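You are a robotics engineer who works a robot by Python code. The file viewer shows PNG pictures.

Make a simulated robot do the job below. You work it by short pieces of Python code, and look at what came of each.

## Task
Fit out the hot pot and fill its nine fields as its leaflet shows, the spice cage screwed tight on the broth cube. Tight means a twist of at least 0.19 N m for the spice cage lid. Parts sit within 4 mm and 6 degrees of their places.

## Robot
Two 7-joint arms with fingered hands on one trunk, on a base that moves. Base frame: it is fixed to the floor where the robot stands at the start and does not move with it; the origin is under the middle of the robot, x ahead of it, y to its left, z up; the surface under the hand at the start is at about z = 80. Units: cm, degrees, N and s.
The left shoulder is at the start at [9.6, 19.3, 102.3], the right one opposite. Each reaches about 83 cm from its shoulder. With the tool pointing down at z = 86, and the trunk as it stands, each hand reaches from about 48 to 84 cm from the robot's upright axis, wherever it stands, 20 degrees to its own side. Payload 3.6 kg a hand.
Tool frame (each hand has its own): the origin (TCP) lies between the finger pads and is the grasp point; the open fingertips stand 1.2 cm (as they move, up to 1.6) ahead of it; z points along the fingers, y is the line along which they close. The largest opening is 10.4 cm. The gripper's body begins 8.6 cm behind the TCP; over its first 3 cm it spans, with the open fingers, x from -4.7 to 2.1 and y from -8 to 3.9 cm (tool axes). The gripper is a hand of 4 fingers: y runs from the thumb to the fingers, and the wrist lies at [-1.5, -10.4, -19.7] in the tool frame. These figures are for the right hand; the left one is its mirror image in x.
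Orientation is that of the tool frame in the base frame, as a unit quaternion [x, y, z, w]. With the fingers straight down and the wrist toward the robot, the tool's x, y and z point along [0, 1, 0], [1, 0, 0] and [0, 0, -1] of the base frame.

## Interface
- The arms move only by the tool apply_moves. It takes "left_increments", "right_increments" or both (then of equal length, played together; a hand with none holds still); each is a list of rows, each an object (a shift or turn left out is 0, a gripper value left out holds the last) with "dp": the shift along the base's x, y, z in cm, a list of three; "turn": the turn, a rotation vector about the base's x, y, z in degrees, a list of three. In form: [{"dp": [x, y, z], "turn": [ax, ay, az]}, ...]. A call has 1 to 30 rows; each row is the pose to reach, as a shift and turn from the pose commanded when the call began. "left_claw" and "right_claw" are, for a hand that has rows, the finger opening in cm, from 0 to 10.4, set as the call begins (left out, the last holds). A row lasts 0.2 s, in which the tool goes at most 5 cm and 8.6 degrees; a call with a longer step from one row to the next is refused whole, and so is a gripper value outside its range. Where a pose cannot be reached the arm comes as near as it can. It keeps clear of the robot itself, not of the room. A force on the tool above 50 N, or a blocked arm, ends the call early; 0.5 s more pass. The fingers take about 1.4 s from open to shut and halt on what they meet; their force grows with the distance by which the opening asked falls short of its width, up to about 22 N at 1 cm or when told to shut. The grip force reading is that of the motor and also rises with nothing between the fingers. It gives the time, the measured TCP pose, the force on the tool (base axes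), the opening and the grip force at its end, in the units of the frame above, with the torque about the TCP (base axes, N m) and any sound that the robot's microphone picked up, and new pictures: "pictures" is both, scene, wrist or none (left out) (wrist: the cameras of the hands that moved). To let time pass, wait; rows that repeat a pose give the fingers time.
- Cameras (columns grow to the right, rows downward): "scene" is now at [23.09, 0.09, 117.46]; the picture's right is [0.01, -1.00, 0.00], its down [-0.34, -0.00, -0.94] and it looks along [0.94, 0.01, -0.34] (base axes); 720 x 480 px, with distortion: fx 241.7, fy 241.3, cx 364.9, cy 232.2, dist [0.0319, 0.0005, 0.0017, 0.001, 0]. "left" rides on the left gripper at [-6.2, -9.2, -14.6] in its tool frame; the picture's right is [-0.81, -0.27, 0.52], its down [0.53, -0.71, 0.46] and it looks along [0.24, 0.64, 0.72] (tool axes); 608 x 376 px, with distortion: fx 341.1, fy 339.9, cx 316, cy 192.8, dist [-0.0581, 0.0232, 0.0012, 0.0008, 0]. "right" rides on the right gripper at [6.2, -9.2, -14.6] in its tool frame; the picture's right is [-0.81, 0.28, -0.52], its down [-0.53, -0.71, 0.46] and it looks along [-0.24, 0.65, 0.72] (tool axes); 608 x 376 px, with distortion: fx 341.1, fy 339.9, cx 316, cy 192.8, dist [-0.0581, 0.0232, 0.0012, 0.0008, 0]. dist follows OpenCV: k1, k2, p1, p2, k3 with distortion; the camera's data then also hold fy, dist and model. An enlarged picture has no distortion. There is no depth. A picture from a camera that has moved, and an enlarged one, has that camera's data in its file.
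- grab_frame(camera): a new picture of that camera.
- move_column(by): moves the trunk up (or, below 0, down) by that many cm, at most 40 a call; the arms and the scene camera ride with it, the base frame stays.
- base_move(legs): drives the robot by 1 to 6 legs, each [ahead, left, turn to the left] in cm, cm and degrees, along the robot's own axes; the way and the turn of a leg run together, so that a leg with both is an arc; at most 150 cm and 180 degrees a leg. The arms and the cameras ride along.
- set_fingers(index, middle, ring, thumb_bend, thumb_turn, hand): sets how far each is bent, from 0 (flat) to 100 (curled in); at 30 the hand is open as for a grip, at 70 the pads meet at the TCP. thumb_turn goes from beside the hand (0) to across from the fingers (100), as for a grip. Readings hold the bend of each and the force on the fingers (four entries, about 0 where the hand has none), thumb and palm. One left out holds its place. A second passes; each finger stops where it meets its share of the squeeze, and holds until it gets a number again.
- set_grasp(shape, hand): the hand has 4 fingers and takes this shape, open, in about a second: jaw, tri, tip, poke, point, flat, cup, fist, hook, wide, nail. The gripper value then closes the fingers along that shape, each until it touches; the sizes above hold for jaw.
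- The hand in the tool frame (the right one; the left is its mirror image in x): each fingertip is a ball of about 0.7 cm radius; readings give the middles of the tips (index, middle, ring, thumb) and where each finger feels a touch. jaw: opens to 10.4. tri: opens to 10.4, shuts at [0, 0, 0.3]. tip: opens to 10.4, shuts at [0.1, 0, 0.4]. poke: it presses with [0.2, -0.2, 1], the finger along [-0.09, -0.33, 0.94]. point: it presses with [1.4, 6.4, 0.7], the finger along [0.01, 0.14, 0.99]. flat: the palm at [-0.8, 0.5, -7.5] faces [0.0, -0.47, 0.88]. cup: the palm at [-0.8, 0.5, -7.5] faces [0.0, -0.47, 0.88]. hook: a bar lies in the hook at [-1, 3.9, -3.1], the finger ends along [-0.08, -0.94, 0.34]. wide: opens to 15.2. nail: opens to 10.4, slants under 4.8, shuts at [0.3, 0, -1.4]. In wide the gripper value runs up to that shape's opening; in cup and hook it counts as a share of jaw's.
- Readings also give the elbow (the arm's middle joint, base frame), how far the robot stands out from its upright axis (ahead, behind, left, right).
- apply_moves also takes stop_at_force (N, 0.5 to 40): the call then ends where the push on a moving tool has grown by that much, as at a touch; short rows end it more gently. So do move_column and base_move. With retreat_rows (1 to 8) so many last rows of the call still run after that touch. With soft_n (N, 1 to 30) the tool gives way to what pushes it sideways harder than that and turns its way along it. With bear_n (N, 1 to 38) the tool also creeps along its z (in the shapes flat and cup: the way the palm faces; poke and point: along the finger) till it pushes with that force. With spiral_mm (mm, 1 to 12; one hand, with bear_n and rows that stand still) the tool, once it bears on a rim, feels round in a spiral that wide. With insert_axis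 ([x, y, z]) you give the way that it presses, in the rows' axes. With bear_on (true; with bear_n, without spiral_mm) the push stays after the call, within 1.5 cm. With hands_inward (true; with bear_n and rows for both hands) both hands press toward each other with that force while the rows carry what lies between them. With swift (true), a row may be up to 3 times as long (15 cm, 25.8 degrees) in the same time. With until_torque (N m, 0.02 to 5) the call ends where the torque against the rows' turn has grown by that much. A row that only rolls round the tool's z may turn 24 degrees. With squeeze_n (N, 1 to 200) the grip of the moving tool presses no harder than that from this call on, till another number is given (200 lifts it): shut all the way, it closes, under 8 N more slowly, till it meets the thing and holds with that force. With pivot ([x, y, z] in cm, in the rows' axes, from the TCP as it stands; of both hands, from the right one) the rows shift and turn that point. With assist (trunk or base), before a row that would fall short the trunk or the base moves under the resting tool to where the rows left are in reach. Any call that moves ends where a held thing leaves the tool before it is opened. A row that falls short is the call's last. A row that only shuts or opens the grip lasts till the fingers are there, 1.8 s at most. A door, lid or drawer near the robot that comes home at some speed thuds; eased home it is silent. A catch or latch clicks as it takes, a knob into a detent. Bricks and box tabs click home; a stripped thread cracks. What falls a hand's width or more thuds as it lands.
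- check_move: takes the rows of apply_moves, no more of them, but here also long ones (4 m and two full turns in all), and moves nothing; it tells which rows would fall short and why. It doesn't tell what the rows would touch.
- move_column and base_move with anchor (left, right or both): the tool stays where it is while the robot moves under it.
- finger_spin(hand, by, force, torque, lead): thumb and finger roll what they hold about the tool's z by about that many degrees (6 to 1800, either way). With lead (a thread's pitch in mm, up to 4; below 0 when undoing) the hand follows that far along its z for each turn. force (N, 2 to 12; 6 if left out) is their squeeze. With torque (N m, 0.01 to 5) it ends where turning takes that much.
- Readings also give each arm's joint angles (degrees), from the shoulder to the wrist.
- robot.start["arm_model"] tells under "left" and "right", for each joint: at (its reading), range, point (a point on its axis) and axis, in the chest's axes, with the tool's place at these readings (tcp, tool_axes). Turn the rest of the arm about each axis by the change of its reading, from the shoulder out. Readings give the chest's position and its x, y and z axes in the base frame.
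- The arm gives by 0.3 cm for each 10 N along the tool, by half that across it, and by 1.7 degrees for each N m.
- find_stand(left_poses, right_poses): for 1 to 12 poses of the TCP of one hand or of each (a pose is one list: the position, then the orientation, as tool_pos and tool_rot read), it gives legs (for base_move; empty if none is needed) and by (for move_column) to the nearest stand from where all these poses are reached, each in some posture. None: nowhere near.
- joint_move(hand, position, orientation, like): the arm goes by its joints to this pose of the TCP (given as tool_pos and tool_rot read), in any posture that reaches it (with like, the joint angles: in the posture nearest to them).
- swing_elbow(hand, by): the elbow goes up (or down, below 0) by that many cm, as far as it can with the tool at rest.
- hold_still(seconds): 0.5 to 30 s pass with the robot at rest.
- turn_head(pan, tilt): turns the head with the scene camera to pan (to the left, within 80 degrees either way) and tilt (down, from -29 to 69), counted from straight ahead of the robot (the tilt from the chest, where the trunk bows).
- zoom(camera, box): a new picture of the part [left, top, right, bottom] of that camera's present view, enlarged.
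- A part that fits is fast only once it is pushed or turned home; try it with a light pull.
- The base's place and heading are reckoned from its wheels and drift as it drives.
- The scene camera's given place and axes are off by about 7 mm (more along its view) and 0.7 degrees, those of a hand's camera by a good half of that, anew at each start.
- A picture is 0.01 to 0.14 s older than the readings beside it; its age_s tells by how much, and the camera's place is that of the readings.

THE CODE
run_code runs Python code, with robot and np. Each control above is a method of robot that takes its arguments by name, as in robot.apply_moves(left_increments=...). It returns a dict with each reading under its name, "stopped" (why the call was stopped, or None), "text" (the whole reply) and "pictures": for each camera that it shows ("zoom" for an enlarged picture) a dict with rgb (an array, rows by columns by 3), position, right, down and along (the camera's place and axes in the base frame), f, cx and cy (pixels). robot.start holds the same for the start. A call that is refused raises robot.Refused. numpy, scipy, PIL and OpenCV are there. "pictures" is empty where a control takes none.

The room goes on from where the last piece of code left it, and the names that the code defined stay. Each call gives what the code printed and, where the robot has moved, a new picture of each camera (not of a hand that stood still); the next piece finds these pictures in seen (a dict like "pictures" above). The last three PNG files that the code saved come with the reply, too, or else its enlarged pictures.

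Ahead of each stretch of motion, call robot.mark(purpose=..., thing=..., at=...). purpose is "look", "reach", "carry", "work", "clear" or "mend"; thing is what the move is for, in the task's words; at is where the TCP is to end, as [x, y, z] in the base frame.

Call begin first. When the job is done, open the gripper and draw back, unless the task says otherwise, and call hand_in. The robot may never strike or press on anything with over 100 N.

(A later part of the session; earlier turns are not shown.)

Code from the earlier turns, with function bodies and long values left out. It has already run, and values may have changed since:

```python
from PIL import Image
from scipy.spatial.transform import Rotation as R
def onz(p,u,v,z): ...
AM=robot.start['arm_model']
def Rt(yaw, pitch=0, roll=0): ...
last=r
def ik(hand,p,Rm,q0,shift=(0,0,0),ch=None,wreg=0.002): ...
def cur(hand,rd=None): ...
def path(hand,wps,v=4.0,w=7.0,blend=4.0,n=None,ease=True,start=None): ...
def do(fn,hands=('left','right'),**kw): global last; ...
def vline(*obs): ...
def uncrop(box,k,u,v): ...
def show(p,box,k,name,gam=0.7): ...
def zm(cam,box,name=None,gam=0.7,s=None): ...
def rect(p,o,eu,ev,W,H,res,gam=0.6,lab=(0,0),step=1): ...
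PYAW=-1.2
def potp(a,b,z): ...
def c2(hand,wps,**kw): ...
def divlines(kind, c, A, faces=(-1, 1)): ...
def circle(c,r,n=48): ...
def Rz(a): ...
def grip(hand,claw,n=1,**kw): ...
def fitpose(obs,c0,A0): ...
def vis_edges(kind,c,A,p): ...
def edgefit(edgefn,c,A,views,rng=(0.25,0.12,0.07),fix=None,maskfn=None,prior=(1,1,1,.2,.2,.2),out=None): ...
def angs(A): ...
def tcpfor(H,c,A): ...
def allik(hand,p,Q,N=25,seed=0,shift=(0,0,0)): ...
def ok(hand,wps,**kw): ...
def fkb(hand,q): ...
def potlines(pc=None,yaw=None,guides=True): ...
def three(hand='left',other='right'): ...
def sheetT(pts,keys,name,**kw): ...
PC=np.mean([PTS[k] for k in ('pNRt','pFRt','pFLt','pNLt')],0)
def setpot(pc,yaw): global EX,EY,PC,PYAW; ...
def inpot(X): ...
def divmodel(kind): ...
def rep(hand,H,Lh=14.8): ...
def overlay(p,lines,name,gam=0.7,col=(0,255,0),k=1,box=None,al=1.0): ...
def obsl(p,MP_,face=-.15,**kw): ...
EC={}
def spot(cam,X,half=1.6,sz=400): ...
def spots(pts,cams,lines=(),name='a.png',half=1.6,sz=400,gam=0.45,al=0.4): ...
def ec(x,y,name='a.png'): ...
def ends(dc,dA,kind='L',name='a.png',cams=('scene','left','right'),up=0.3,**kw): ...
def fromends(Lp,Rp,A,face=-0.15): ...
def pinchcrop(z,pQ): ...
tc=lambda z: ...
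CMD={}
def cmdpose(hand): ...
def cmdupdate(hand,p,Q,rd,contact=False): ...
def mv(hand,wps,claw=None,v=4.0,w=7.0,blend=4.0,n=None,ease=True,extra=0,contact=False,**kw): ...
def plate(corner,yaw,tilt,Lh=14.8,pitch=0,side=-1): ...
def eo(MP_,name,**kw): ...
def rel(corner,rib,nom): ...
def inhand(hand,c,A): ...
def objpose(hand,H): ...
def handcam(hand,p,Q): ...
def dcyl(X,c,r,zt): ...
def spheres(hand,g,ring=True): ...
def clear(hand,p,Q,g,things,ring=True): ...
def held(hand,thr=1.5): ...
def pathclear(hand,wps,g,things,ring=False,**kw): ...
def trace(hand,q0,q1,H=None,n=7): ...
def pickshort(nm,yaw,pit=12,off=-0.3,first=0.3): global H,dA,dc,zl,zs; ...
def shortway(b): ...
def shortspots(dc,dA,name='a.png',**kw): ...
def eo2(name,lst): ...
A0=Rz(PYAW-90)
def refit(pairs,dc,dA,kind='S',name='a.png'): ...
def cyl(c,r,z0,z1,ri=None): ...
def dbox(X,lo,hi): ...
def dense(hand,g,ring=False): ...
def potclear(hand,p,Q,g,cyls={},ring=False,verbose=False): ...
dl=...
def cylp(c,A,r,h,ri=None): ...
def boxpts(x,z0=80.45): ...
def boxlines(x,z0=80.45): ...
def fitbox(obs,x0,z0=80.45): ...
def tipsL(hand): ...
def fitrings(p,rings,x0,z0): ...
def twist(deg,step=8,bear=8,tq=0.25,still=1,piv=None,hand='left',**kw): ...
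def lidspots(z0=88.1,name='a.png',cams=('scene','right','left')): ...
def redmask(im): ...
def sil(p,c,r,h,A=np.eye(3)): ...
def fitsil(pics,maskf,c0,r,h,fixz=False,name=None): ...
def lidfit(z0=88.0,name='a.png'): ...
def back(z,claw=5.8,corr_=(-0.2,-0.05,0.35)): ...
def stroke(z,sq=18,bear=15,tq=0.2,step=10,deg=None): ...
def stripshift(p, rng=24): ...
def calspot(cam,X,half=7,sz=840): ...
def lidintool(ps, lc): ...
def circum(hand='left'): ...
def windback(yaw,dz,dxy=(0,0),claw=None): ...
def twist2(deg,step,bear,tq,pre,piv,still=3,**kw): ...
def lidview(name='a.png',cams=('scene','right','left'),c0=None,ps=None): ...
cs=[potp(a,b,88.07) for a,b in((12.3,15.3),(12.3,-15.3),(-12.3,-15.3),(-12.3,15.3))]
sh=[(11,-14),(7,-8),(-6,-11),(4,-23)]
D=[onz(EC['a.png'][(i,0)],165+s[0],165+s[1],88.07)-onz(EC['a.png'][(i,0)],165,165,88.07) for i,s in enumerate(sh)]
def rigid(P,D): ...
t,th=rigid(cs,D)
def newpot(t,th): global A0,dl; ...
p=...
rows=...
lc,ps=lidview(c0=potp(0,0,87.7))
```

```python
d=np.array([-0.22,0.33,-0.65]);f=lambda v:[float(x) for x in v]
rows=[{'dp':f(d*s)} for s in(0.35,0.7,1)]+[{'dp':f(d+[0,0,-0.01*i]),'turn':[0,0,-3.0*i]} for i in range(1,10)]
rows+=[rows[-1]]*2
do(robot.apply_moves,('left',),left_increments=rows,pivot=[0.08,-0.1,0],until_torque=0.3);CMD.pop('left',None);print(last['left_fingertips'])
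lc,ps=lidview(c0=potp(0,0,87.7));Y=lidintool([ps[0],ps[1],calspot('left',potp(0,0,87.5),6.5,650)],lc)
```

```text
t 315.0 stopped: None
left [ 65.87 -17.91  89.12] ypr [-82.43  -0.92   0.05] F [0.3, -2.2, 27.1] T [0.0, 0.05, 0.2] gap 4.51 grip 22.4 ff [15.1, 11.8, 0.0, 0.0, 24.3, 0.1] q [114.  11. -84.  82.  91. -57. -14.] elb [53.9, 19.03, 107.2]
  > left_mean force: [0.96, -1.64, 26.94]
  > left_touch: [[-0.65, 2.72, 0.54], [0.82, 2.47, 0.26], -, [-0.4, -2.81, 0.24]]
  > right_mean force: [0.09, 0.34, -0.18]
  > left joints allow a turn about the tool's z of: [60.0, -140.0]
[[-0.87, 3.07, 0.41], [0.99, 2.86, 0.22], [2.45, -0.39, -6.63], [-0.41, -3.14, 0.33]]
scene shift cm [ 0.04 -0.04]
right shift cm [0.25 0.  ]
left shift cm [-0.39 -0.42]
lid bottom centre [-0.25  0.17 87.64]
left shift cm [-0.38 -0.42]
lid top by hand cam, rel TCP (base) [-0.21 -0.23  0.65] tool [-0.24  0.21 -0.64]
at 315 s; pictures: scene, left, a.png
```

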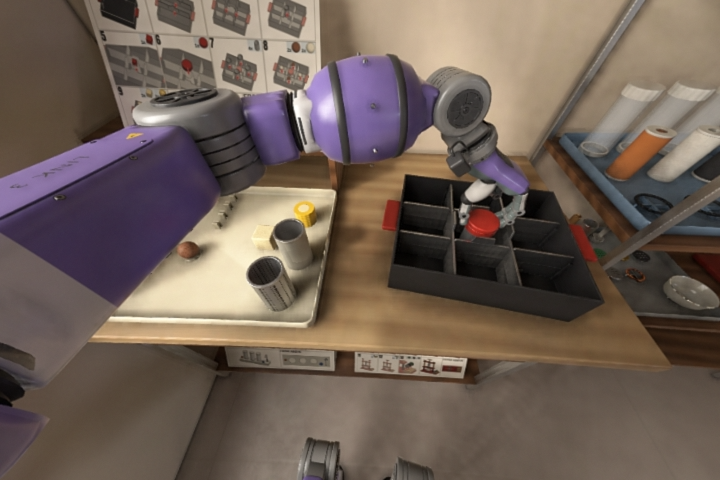

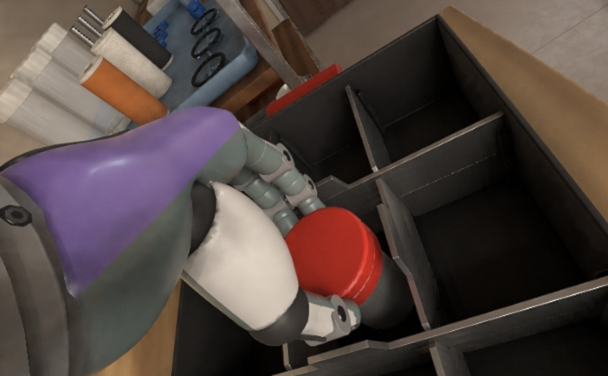

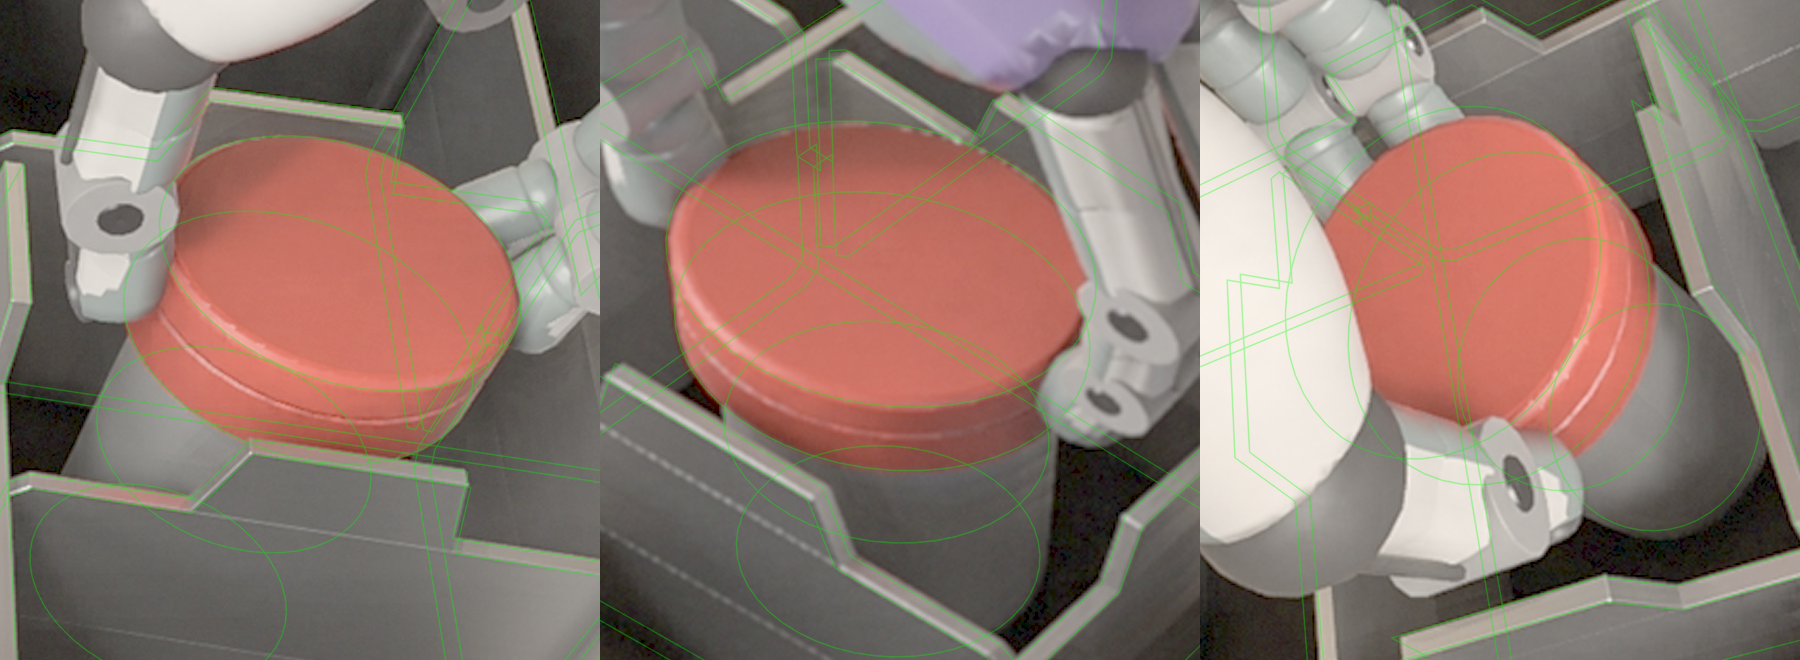

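```python
d=np.array([0.1,-0.12,-0.25])
rows=[{'dp':f(d*0.6),'turn':[0,0,-1.]}]+[{'dp':f(d),'turn':[0,0,-1-2.3*i]} for i in range(1,8)]
rows+=[rows[-1]]*2
do(robot.apply_moves,('left',),left_increments=rows,pivot=[0.0,-0.1,0],until_torque=0.14);CMD.pop('left',None);print(last['left_fingertips'])
lc,ps=lidview(c0=potp(-0.1,0.1,87.65))
```

```text
t 318.4 stopped: None
left [ 65.89 -18.1   89.1 ] ypr [-99.87  -0.78   0.3 ] F [-0.1, -0.8, 30.5] T [0.05, 0.09, 0.17] gap 4.54 grip 22.1 ff [14.6, 12.5, 0.0, 0.0, 26.7, 0.0] q [113.   6. -80.  71. 102. -65. -41.] elb [53.76, 16.63, 106.77]
  > left_mean force: [-0.26, -0.43, 30.8]
  > left_touch: [[-0.64, 2.73, 0.45], [0.74, 2.41, 0.33], -, [-0.61, -2.82, 0.49]]
  > right_mean force: [-0.11, 0.41, -0.27]
  > left joints allow a turn about the tool's z of: [40.0, -160.0]
[[-0.87, 3.07, 0.41], [1.02, 2.83, 0.28], [2.45, -0.39, -6.63], [-0.61, -3.17, 0.33]]
scene shift cm [ 0.04 -0.04]
right shift cm [0.29 0.06]
left shift cm [-0.33 -0.39]
lid bottom centre [-0.21  0.26 87.6 ]
at 318 s; pictures: scene, left, a.png
```

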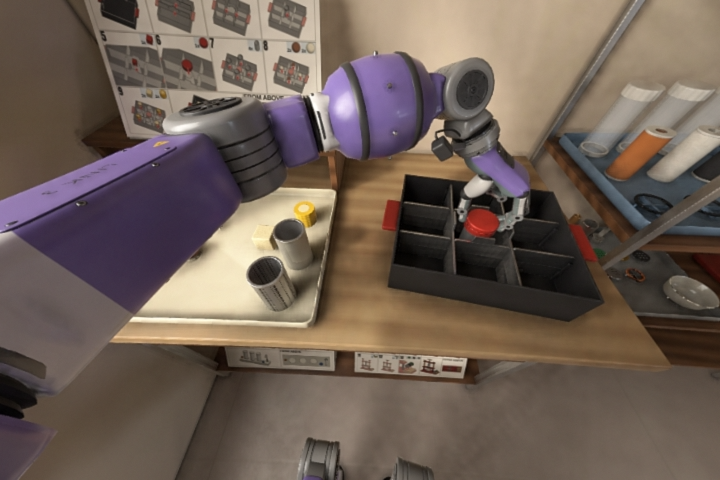

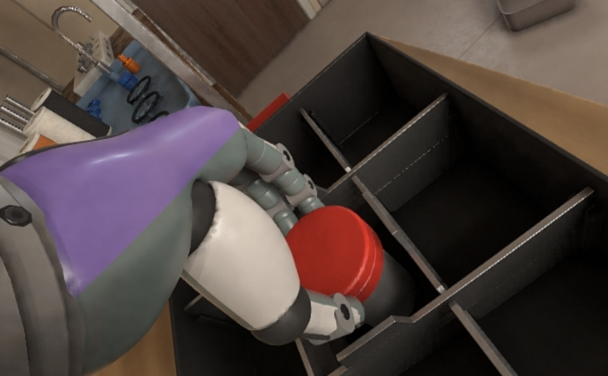

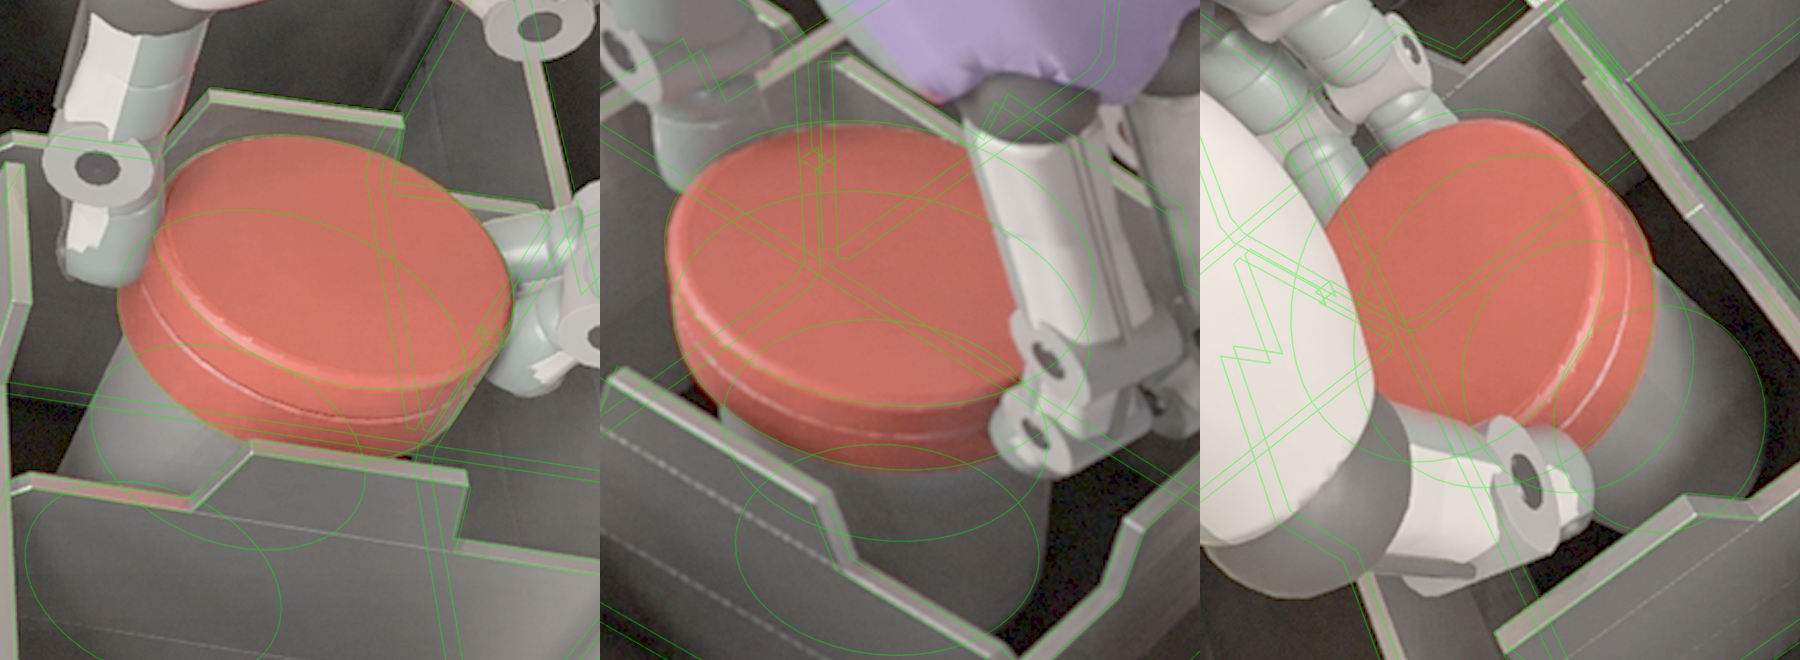

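```python
d=np.array([0.03,-0.08,-0.45])
rows=[{'dp':f(d*0.5)},{'dp':f(d),'turn':[0,0,-1.]}]+[{'dp':f(d),'turn':[0,0,-1-2.3*i]} for i in range(1,9)]
do(robot.apply_moves,('left',),left_increments=rows,pivot=[0.0,-0.1,0],until_torque=0.1);CMD.pop('left',None);print(last['left_fingertips'])
lc,ps=lidview(c0=potp(-0.1,0.1,87.65))
```

```text
t 320.9 stopped: None
left [ 66.13 -18.15  88.16] ypr [-119.08   -0.8     0.56] F [0.6, -1.5, 25.6] T [-0.07, 0.09, 0.19] gap 4.5 grip 21.8 ff [12.1, 13.9, 0.0, 0.0, 23.5, 0.0] q [112.  -2. -77.  55. 108. -78. -67.] elb [53.45, 12.33, 106.12]
  > left_touch: [[-0.76, 2.65, 0.35], [0.81, 2.4, 0.28], -, [-0.4, -2.8, 0.35]]
  > left joints allow a turn about the tool's z of: [20.0, -180.0]
[[-0.87, 3.05, 0.4], [1.03, 2.74, 0.3], [2.45, -0.39, -6.63], [-0.51, -3.3, 0.28]]
scene shift cm [ 0.04 -0.04]
right shift cm [0.35 0.08]
left shift cm [-0.43 -0.2 ]
lid bottom centre [-0.09  0.34 87.7 ]
at 321 s; pictures: scene, left, a.png
```

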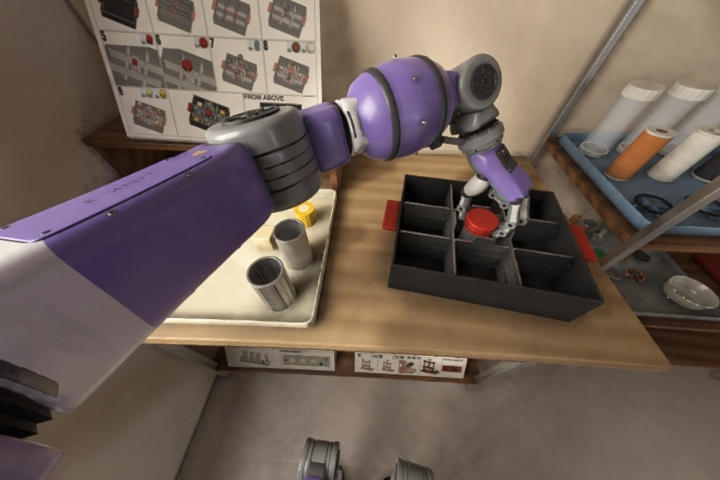

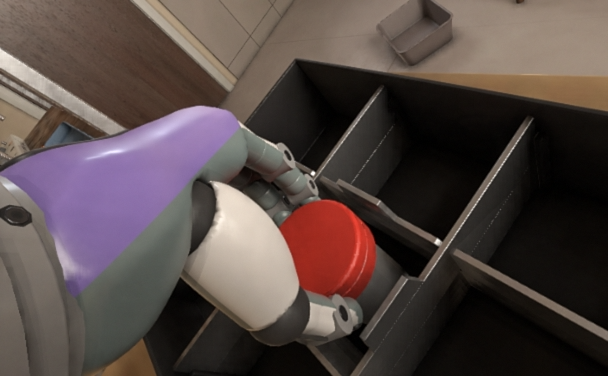

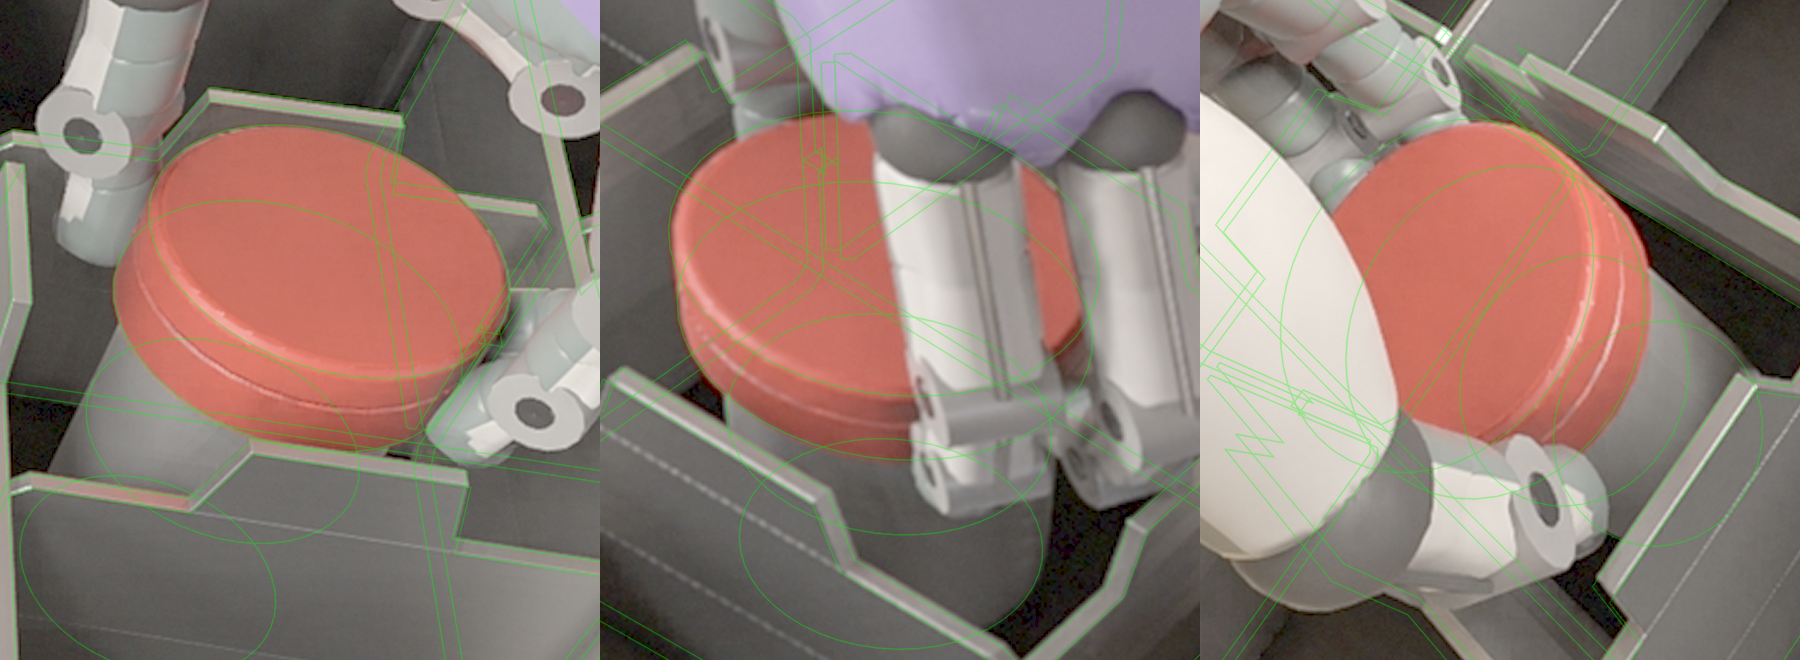

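```python
def Rside(psi,phi):
    s,c=np.sin(np.radians(psi)),np.cos(np.radians(psi));z=np.array([c*np.cos(np.radians(phi)),s*np.cos(np.radians(phi)),-np.sin(np.radians(phi))]);y=np.array([s,-c,0]);return np.c_[np.cross(y,z),y,z]
print(AM['right']['range'])
q0=np.array(last['right_joint angles'])
G=np.array([64,-20,97.0])
pr,Qr=cur('right')
for phi in(10,25,40):
  for psi in(10,30,50,70,90,110):
    Q=Rside(psi,phi);w=[(G-12*Q[:,2]+[0,0,1],Q)]
    # follow the path with own IK
    q=q0.copy();worst=0
    for r_ in path('right',w+[(G,Q)],v=3,w=6):
        q,e,pts=ik('right',pr+r_['dp'],R.from_rotvec(r_['turn'],degrees=True).as_matrix()@Qr,q);worst=max(worst,e)
    print(phi,psi,round(np.degrees(R.from_matrix(Q@Qr.T).magnitude())),ok('right',w),np.round(worst,1),np.round(q),np.round(pts[3]),np.round(pts[5]))
```

```text
[[-66.0, 170.0], [-23.0, 147.0], [-147.0, 147.0], [2.0, 144.0], [-164.0, 164.0], [-115.0, 115.0], [-172.0, 172.0]]
10 10 108 : rorow 6: joint 4 at its e 19.8 [ 150.   15. -146.  141. -144.  114.   64.] [ 51. -29. 123.] [ 44. -13. 100.]
10 30 97 : rorow 7: joint 4 at its e 11.6 [  23.  -22.   14.  143. -163.   49. -127.] [ 21. -11.  82.] [ 42. -24.  96.]
10 50 88 : rorow 11: joint 4 at its  7.7 [ 167.  101. -146.  143. -163.   31.  -33.] [ 21. -53. 106.] [ 43. -35. 105.]
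10 70 82 OK 0.0 [ 149.   82. -146.  131.  -58.  -24. -140.] [ 29. -53. 112.] [ 47. -35.  99.]
10 90 80 : rorow 12: joint 1, 7 at i 5.6 [  43.   71.  -22.  114.  -38.   24. -171.] [ 27. -52. 101.] [ 54. -40.  99.]
10 110 82 OK 0.0 [  55.   51.  -15.   95.  -52.   63. -166.] [ 33. -46.  94.] [ 61. -42.  99.]
25 10 100 : rorow 6: joint 4 at its e 11.9 [ 159.   15. -146.  143. -134.  100.   54.] [ 48. -29. 128.] [ 44. -13. 104.]
25 30 86 : rorow 7: joint 4 at its e 11.6 [ 155.   37. -146.  143. -163.   89.   28.] [ 45. -40. 123.] [ 46. -18. 104.]
25 50 75 : rorow 9: joint 4 at its e 3.9 [  37.   56.  -12.  143. -163.   59.  -59.] [ 27. -48.  94.] [ 45. -28. 104.]
25 70 68 OK 0.0 [ 109.   86.  -93.  134. -163.   20.  -39.] [ 27. -53. 110.] [ 48. -34. 104.]
25 90 65 OK 0.1 [  95.   82.  -75.  119.  -49.   18. -158.] [ 29. -53. 109.] [ 54. -39. 104.]
25 110 68 OK 0.0 [  67.   63.  -31.  100.  -53.   55. -167.] [ 33. -50. 100.] [ 61. -41. 104.]
40 10 92 : rorow 7: joint 4 at its e 6.5 [ 159.   27. -134.  140. -125.   97.   28.] [ 47. -35. 127.] [ 46. -13. 109.]
40 30 77 : rorow 7: joint 4 at its e 7.2 [ 146.   52. -122.  143. -147.   90.   -5.] [ 42. -45. 118.] [ 47. -19. 109.]
40 50 63 : rorow 9: joint 4 at its e 3.1 [ 137.   73. -112.  143. -153.   63.  -34.] [ 34. -51. 113.] [ 47. -26. 109.]
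40 70 54 OK 0.0 [ 120.   82.  -94.  136. -136.   38.  -67.] [ 29. -53. 111.] [ 49. -32. 109.]
40 90 50 OK 0.0 [ 119.   81.  -92.  122.  -85.   27. -126.] [ 30. -53. 111.] [ 54. -36. 109.]
40 110 54 OK 0.0 [ 100.   73.  -68.  106.  -55.   46. -167.] [ 34. -51. 108.] [ 60. -39. 109.]
at 321 s; pictures: scene
```

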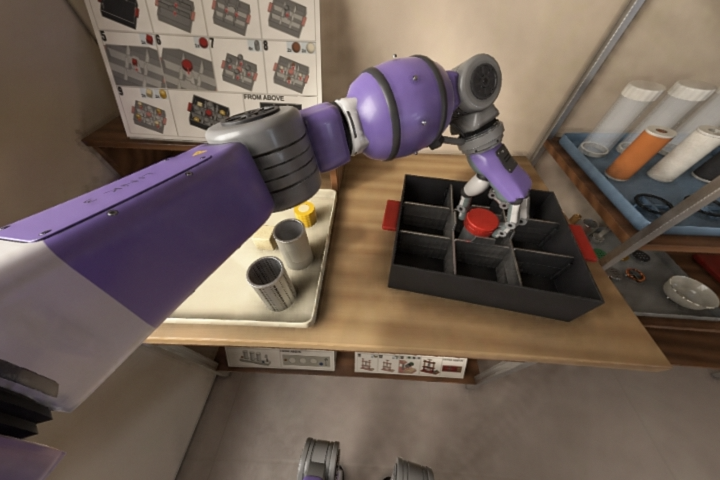

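```python
def handpts(hand,p,Q,g,ring):
    S=dense(hand,g,ring);return p+S[:,:3]@Q.T,S[:,3]
def hh(pl,Ql,pr_,Qr_,gr=4.6,ring=True):
    A,ra=handpts('left',pl,Ql,5.2,False);B,rb=handpts('right',pr_,Qr_,gr,ring)
    D=np.linalg.norm(A[:,None]-B[None],axis=2)-ra[:,None]-rb[None];i,j=np.unravel_index(D.argmin(),D.shape);return round(D.min(),1),int(i),int(j)
C0=potp(0,0,101.0) # left TCP
for phi in(10,20,30):
  for psi in(80,95):
    Q=Rside(psi,phi);G=C0-[0,0,5.0]
    B,rb=handpts('right',G,Q,7,True)
    print(phi,psi,'low',round((B[:,2]-rb).min(),1),'post',round((np.linalg.norm(B[:,:2]-[69.7,-45.9],axis=1)-rb).min(),1),[(y,hh(C0,Rt(y),G,Q,7)) for y in(-20,-50,-80,-110,-135)])
```

```text
10 80 low 92.4 post 15.1 [(-20, (np.float64(2.1), 13, 37)), (-50, (np.float64(2.1), 17, 38)), (-80, (np.float64(2.2), 17, 39)), (-110, (np.float64(2.9), 17, 16)), (-135, (np.float64(2.7), 13, 30))]
10 95 low 92.4 post 9.3 [(-20, (np.float64(2.2), 13, 38)), (-50, (np.float64(2.2), 17, 38)), (-80, (np.float64(2.5), 17, 40)), (-110, (np.float64(2.8), 13, 3)), (-135, (np.float64(2.7), 13, 27))]
20 80 low 92.5 post 15.4 [(-20, (np.float64(1.7), 13, 38)), (-50, (np.float64(1.5), 13, 40)), (-80, (np.float64(1.5), 17, 40)), (-110, (np.float64(2.2), 17, 10)), (-135, (np.float64(2.1), 13, 3))]
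20 95 low 92.5 post 9.7 [(-20, (np.float64(1.5), 13, 39)), (-50, (np.float64(1.5), 17, 39)), (-80, (np.float64(1.7), 17, 16)), (-110, (np.float64(2.1), 13, 3)), (-135, (np.float64(2.2), 17, 3))]
30 80 low 92.6 post 15.9 [(-20, (np.float64(1.1), 13, 39)), (-50, (np.float64(0.8), 13, 40)), (-80, (np.float64(0.8), 17, 16)), (-110, (np.float64(1.1), 38, 10)), (-135, (np.float64(1.4), 13, 3))]
30 95 low 92.6 post 10.5 [(-20, (np.float64(0.8), 13, 40)), (-50, (np.float64(0.8), 17, 40)), (-80, (np.float64(1.0), 17, 16)), (-110, (np.float64(1.4), 13, 31)), (-135, (np.float64(1.5), 17, 31))]
at 321 s; pictures: none, as the robot has not moved
```

```python
robot.mark(purpose='work',thing='spice cage lid',at=list(potp(0,0,101)))
rows=[{'dp':[0,0,0.4],'turn':[0,0,2.]},{'dp':[0,0,0.9],'turn':[0,0,4.]},{'dp':[0,0,1.3],'turn':[0,0,5.]},{'dp':[0,0,1.45],'turn':[0,0,5.]}]
do(robot.apply_moves,('left',),left_increments=rows);CMD.pop('left',None)
grip('left',5.7,1);CMD.pop('left',None)
lc,ps=lidview(c0=potp(-0.1,0.2,87.7));Y=lidintool([ps[0],ps[1],calspot('left',potp(0,0,87.5),6.5,650)],lc)
```

```text
t 321.9 stopped: None
left [ 66.09 -17.88  88.44] ypr [-114.6    -0.18    0.27] F [-0.6, -1.7, 2.0] T [-0.14, 0.0, 0.02] gap 4.34 grip 22.1 ff [11.6, 11.6, 0.0, 0.0, 20.3, 0.0] q [113.   1. -79.  60. 108. -75. -61.] elb [53.8, 13.88, 106.58]
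  > left_touch: [[-0.85, 2.77, 0.38], [0.78, 2.46, 0.24], -, [-0.18, -2.81, 0.36]]
  > left joints allow a turn about the tool's z of: [30.0, -170.0]
t 323.4 stopped: None
left [ 66.14 -17.65  88.41] ypr [-114.6     0.11   -0.02] F [-0.3, 0.9, 0.2] T [-0.01, 0.01, -0.01] gap 5.73 grip 0.1 ff [0.1, 0.6, 0.0, 0.0, 0.0, 0.0] q [113.   1. -79.  59. 108. -75. -61.] elb [53.8, 13.88, 106.58]
  > left_mean force: [-0.15, -0.13, 1.19]
  > left_touch: [-, [1.13, 5.42, -0.35], -, -]
  > right_mean force: [-0.23, -0.22, -0.06]
  > left joints allow a turn about the tool's z of: [30.0, -170.0]
scene shift cm [ 0.09 -0.04]
right shift cm [0.25 0.08]
left shift cm [-0.48 -0.2 ]
lid bottom centre [ 0.04  0.74 87.75]
left shift cm [-0.48 -0.2 ]
lid top by hand cam, rel TCP (base) [-0.2   0.11  1.44] tool [-0.23 -0.02 -1.44]
at 323 s; pictures: scene, left, a.png
```

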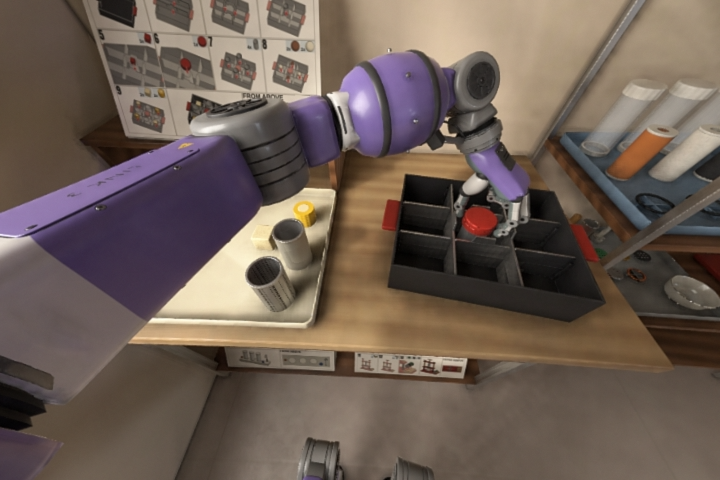

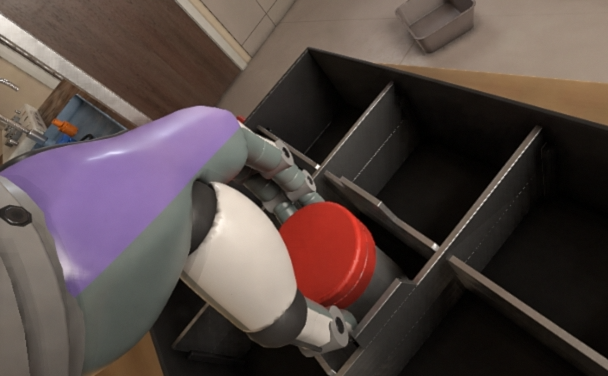

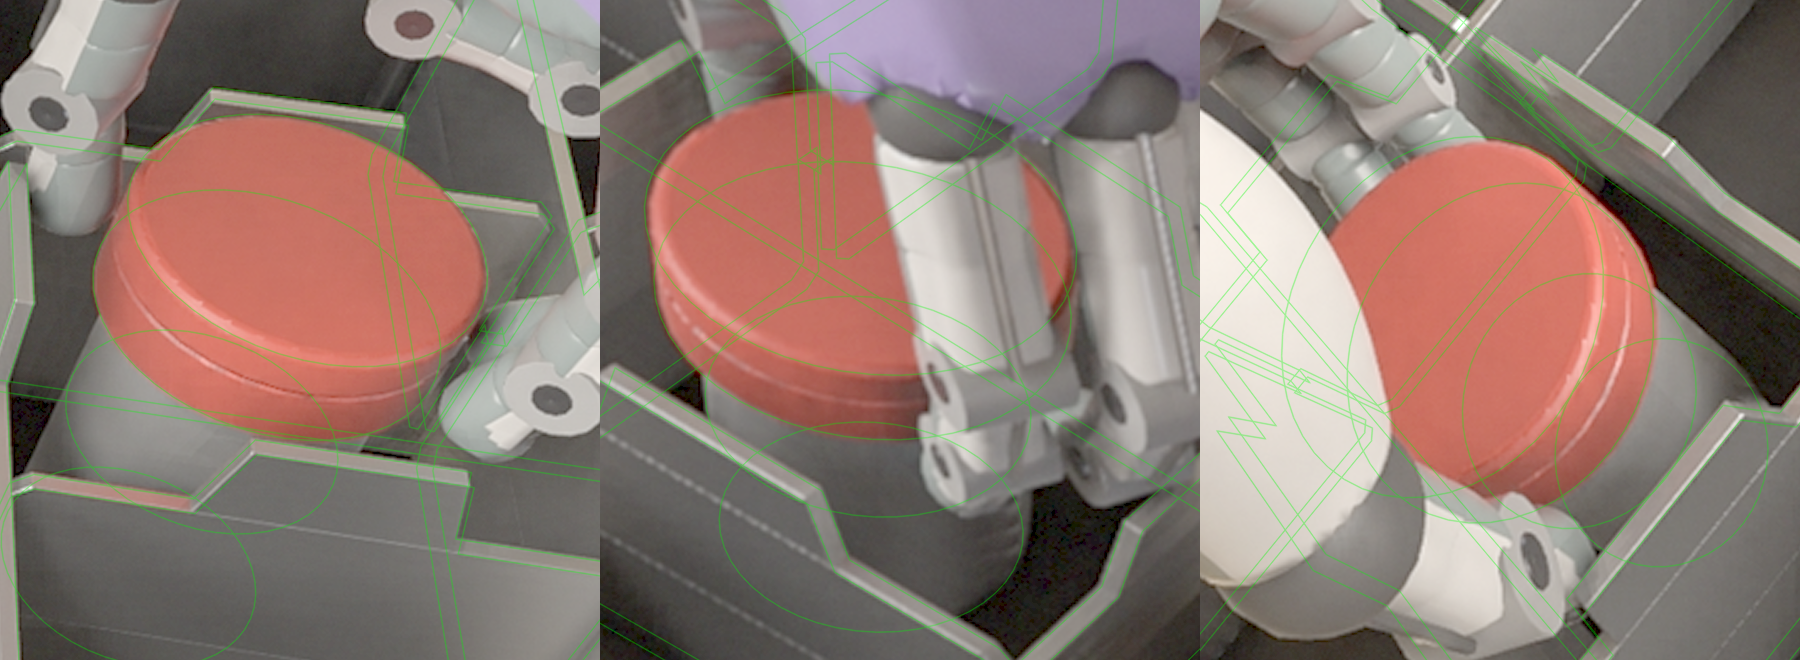

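```python
p,Q=cmdpose('left')
mv('left',[(p+[-0.18,0.12,0.95],None)],v=0.4)
grip('left',0,2,squeeze_n=22)
if not held('left',8): grip('left',0,1)
print(last['left_fingertips'],circum())
def both(wl,wr,n=None,claws={},**kw):
    pk={k:kw.pop(k) for k in('v','w','blend') if k in kw}
    rl=path('left',wl,start=cmdpose('left'),**pk);rr=path('right',wr,start=cmdpose('right'),**pk);N=n or max(len(rl),len(rr))
    rl=path('left',wl,start=cmdpose('left'),n=N,**pk);rr=path('right',wr,start=cmdpose('right'),n=N,**pk)
    if kw.pop('check',False): return robot.check_move(left_increments=rl,right_increments=rr)['text'].split('\n')[0]
    st={h:cmdpose(h) for h in('left','right')}
    rd=do(robot.apply_moves,left_increments=rl,right_increments=rr,**{h+'_claw':v for h,v in claws.items()},**kw)
    for h,r_ in(('left',rl),('right',rr)):
        cmdupdate(h,st[h][0]+r_[-1]['dp'],R.from_rotvec(r_[-1]['turn'],degrees=True).as_matrix()@st[h][1],rd)
    return rd
p,Q=cmdpose('left');CMD.pop('right',None);PARK=cur('right')
C0=np.array([p[0],p[1]-0.4,101.0]);Qs=Rside(85,20);G=np.array([C0[0],C0[1],96.0])
wl=[(p+[0,-0.2,4],None),(C0,Rt(-100))];wr=[(G-15*Qs[:,2]+[-3,0,2],Rside(85,35)),(G-8*Qs[:,2],Qs)]
print(both(wl,wr,check=True,v=2.0,w=6))
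```

```text
t 324.7 stopped: None
left [ 65.96 -17.73  89.25] ypr [-114.6     0.11   -0.02] F [0.2, -0.1, 0.4] T [0.01, 0.02, 0.0] gap 5.72 grip 0.0 ff [0.0, 0.0, 0.1, 0.0, 0.0, 0.1] q [114.   2. -79.  60. 108. -75. -60.] elb [53.81, 13.92, 106.9]
  > left joints allow a turn about the tool's z of: [30.0, -170.0]
  err [ 0.   -0.2  -0.11] [ 0.  0. -0.]
t 325.8 stopped: None
left [ 65.96 -17.71  89.24] ypr [-114.6     0.11   -0.02] F [-0.1, -0.4, -0.8] T [0.01, 0.01, -0.01] gap 4.66 grip 22.0 ff [10.4, 9.0, 0.0, 0.0, 19.6, 0.0] q [114.   2. -79.  60. 108. -75. -60.] elb [53.81, 13.92, 106.9]
  > left_mean force: [0.45, 0.27, 0.06]
  > left_touch: [[-0.81, 2.72, 0.41], [0.72, 2.61, 0.33], -, [-0.07, -2.86, 0.31]]
  > right_mean force: [0.07, -0.06, 0.06]
  > left joints allow a turn about the tool's z of: [30.0, -170.0]
[[-0.76, 3.02, 0.36], [0.89, 2.99, 0.22], [2.55, -0.71, -6.0], [-0.02, -3.19, 0.27]] (array([ 0.01, -0.04]), np.float64(3.152767162114649), np.float64(0.2833333333333333))
every row is in reach
at 326 s; pictures: scene, left
```

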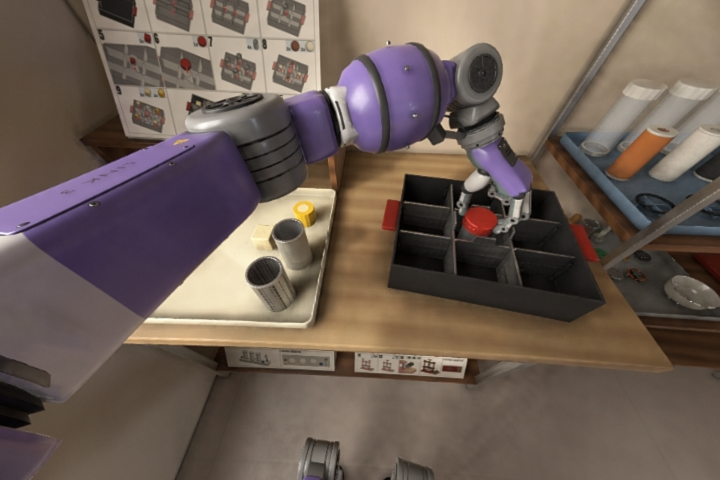

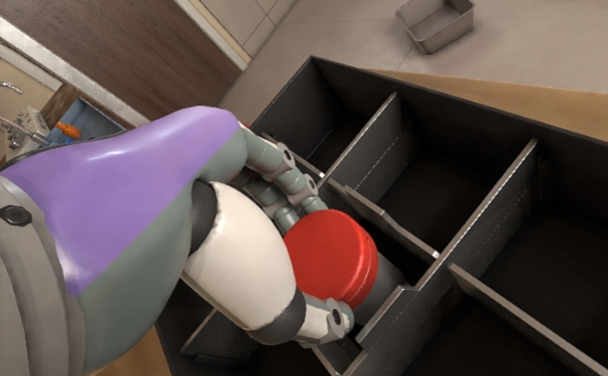

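```python
pathclear('right',wr,10,{'post':((69.7,-45.9),1.8,200),'pot':(PC[:2],20,88.9)},ring=True,v=2,w=6)
both(wl,wr,v=2.0,w=6,claws={'right':8.0})
ps=[spot(cam,C0-[0,0,3],8,640) for cam in('scene','right','left')]
lc=fitsil(ps,redmask,C0+[-0.2,0.2,-1.3],2.78,1.82);print(lc,lc-cur('left')[0])
pr,Qr=cur('right')
for p_ in ps[1:2]:
    c1=fitsil([p_],redmask,lc,2.78,1.82);print('right cam alone',c1)
Image.fromarray(np.hstack([overlay(p,cylp(lc,np.eye(3),2.78,1.82)+cylp(lc-[0,0,7.1],np.eye(3),2.3,4),None,gam=0.6,al=0.4) for p in ps])).save('a.png')
```

```text
clearance: post 4.9(row 10,s11), pot 6.3(row 15,s21)
t 329.4 stopped: None
left [ 65.84 -18.13 100.65] ypr [-100.55   -0.11    0.01] F [0.2, -0.3, -1.3] T [0.0, -0.04, -0.02] gap 4.44 grip 22.1 ff [11.0, 9.9, 0.1, 0.0, 20.9, 0.0] q [124.   4. -74.  67. 108. -75. -37.] elb [54.09, 15.37, 113.0]
right [ 64.46 -26.76  99.62] ypr [-5.15 -0.   66.77] F [0.4, 0.7, -1.1] T [0.01, 0.01, 0.01] gap 7.85 grip 0.0 ff [0.0, 0.0, 0.0, 0.0, 0.0, 0.1] q [ 120.   90.  -99.  115.  -31.   22. -173.] elb [25.29, -53.51, 110.42]
  > left_touch: [[-0.82, 2.71, 0.4], [0.79, 2.65, 0.41], -, [-0.11, -2.8, 0.35]]
  > right hand out of reach, approached as far as the arm can: row 15 (row 15: joint 7 at its end (1 is at the shoulder); short by 1.2 cm and 2.0 degrees)
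  > left joints allow a turn about the tool's z of: [40.0, -150.0]
  > right joints allow a turn about the tool's z of: [0.0, 0.0]
[ 65.79 -17.92  99.18] [-0.05  0.21 -1.47]
right cam alone [ 65.59 -18.7   99.57]
at 329 s; pictures: scene, right, left, a.png
```

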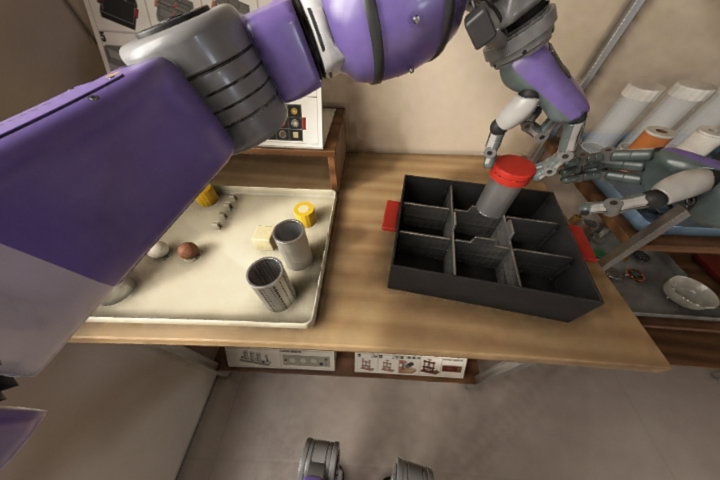

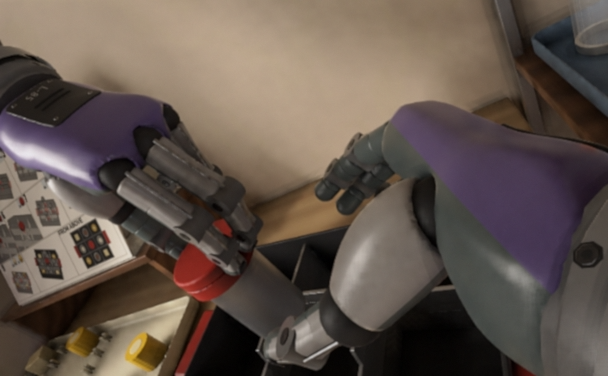

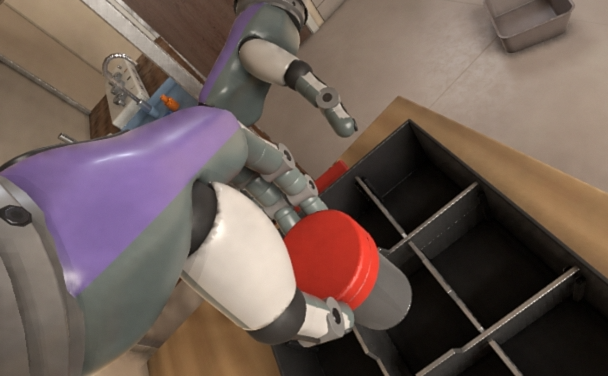

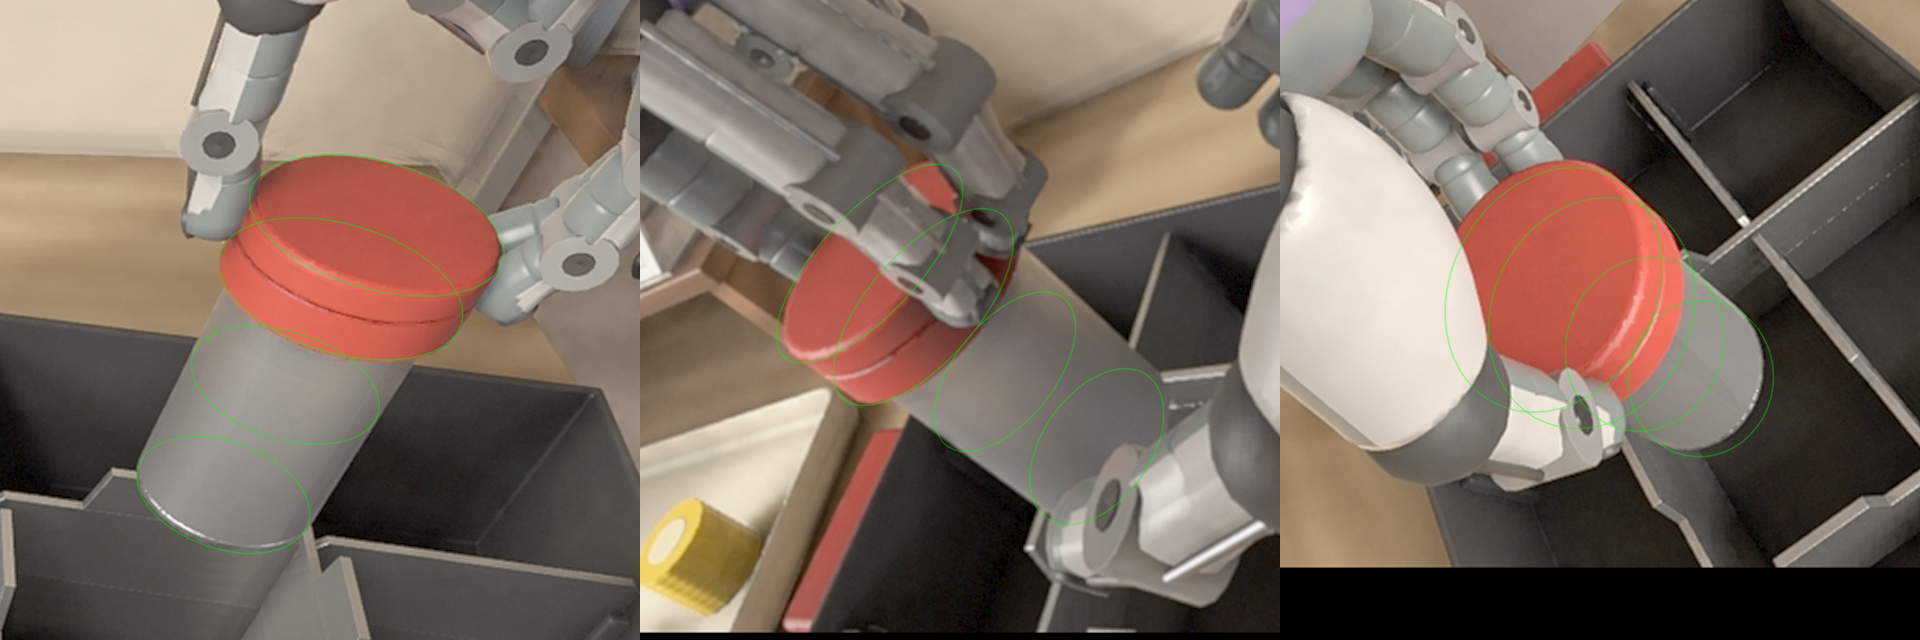

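```python
CMD.pop('right',None);CMD.pop('left',None)
ax=np.array([65.8,-17.95,95.9])
for phi in(20,25,30):
    for psi in(70,78,85):
        Q=Rside(psi,phi);G=ax+0.1*Q[:,2];w=[(G-5*Q[:,2],Q),(G,Q)]
        q=np.array(last['right_joint angles']);pr,Qr=cur('right')
        for r_ in path('right',w,v=1.5,w=3): q,e,pts=ik('right',pr+r_['dp'],R.from_rotvec(r_['turn'],degrees=True).as_matrix()@Qr,q)
        print(phi,psi,ok('right',w,v=1.5,w=3),np.round(q),hh(cur('left')[0],Rt(-100),G,Q,7),hh(cur('left')[0],Rt(-130),G,Q,4.6))
```

```text
20 70 : rorow 5: the arm can't ta [  49.   73.  -31.  131. -155.   24.  -57.] (np.float64(1.3), 17, 16) (np.float64(1.6), 13, 3)
20 78 OK [ 135.   78. -126.  125.  -37.  -10. -164.] (np.float64(1.5), 17, 16) (np.float64(1.5), 13, 3)
20 85 OK [  70.   76.  -51.  120.  -76.   12. -133.] (np.float64(1.8), 17, 16) (np.float64(1.5), 13, 3)
25 70 OK [  87.   79.  -71.  132. -163.   25.  -42.] (np.float64(0.9), 17, 16) (np.float64(1.3), 13, 3)
25 78 OK [ 101.   80.  -85.  127. -144.   13.  -61.] (np.float64(1.2), 17, 16) (np.float64(1.2), 13, 3)
25 85 OK [ 131.   78. -117.  121.  -76.    3. -128.] (np.float64(1.4), 37, 10) (np.float64(1.2), 13, 3)
30 70 OK [ 112.   79.  -95.  133. -158.   29.  -45.] (np.float64(0.6), 17, 16) (np.float64(1.0), 38, 10)
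30 78 OK [ 111.   79.  -93.  128. -137.   18.  -68.] (np.float64(0.9), 17, 16) (np.float64(0.9), 13, 3)
30 85 OK [ 123.   78. -105.  122. -101.   12. -106.] (np.float64(0.8), 38, 10) (np.float64(0.8), 13, 3)
at 329 s; pictures: scene
```

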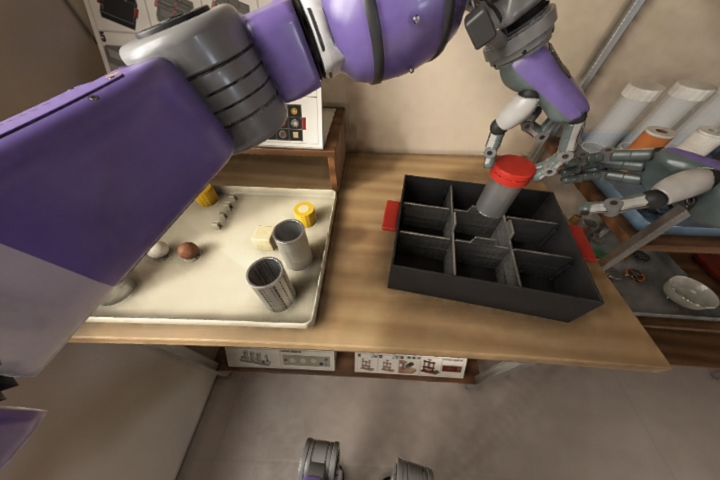

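```python
ax=np.array([65.8,-17.95,95.5])
Q=Rside(89,26);G=ax+0.15*Q[:,2];w=[(G-5*Q[:,2],Q),(G,Q)]
print(ok('right',w,v=1.5,w=3),hh(cur('left')[0],Rt(-100),G,Q,7.5),hh(cur('left')[0],Rt(-130),G,Q,4.6))
robot.mark(purpose='reach',thing='spice cage',at=list(G))
if ok('right',w,v=1.5,w=3)=='OK':
    mv('right',w,v=1.0,w=2.5,blend=2,claw=7.2,stop_at_force=5)
print(last['right_fingertips'])
ps=[spot(cam,ax+[0,0,1],8,640) for cam in('scene','right','left')]
tl=[(circle(t,0.7),(255,255,0)) for t in tipsL('right')]
Image.fromarray(np.hstack([overlay(p,cylp(lc,np.eye(3),2.78,1.82)+cylp(lc-[0,0,7.1],np.eye(3),2.3,3.4)+tl,None,gam=0.6,al=0.4) for p in ps])).save('a.png')
```

```text
OK (np.float64(1.3), 37, 10) (np.float64(1.4), 13, 3)
t 333.9 stopped: None
right [ 65.69 -17.8   95.46] ypr [-1.06 -0.01 64.12] F [0.1, -1.2, -0.7] T [0.01, -0.02, -0.01] gap 7.45 grip 0.1 ff [0.0, 0.0, 0.0, 0.1, 0.0, 0.1] q [ 116.   78. -100.  118.  -54.   10. -154.] elb [32.08, -52.27, 109.78]
  > left_touch: [[-0.79, 2.77, 0.42], [0.8, 2.64, 0.4], -, [-0.09, -2.87, 0.36]]
  > right joints allow a turn about the tool's z of: [0.0, 0.0]
  err [-0.11  0.02  0.03] [ 0.12 -0.01 -0.06]
[[0.63, 4.31, 0.49], [-1.07, 4.26, 0.36], [-2.69, 4.42, 0.01], [0.0, -4.34, 0.24]]
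at 334 s; pictures: scene, right, a.png
```

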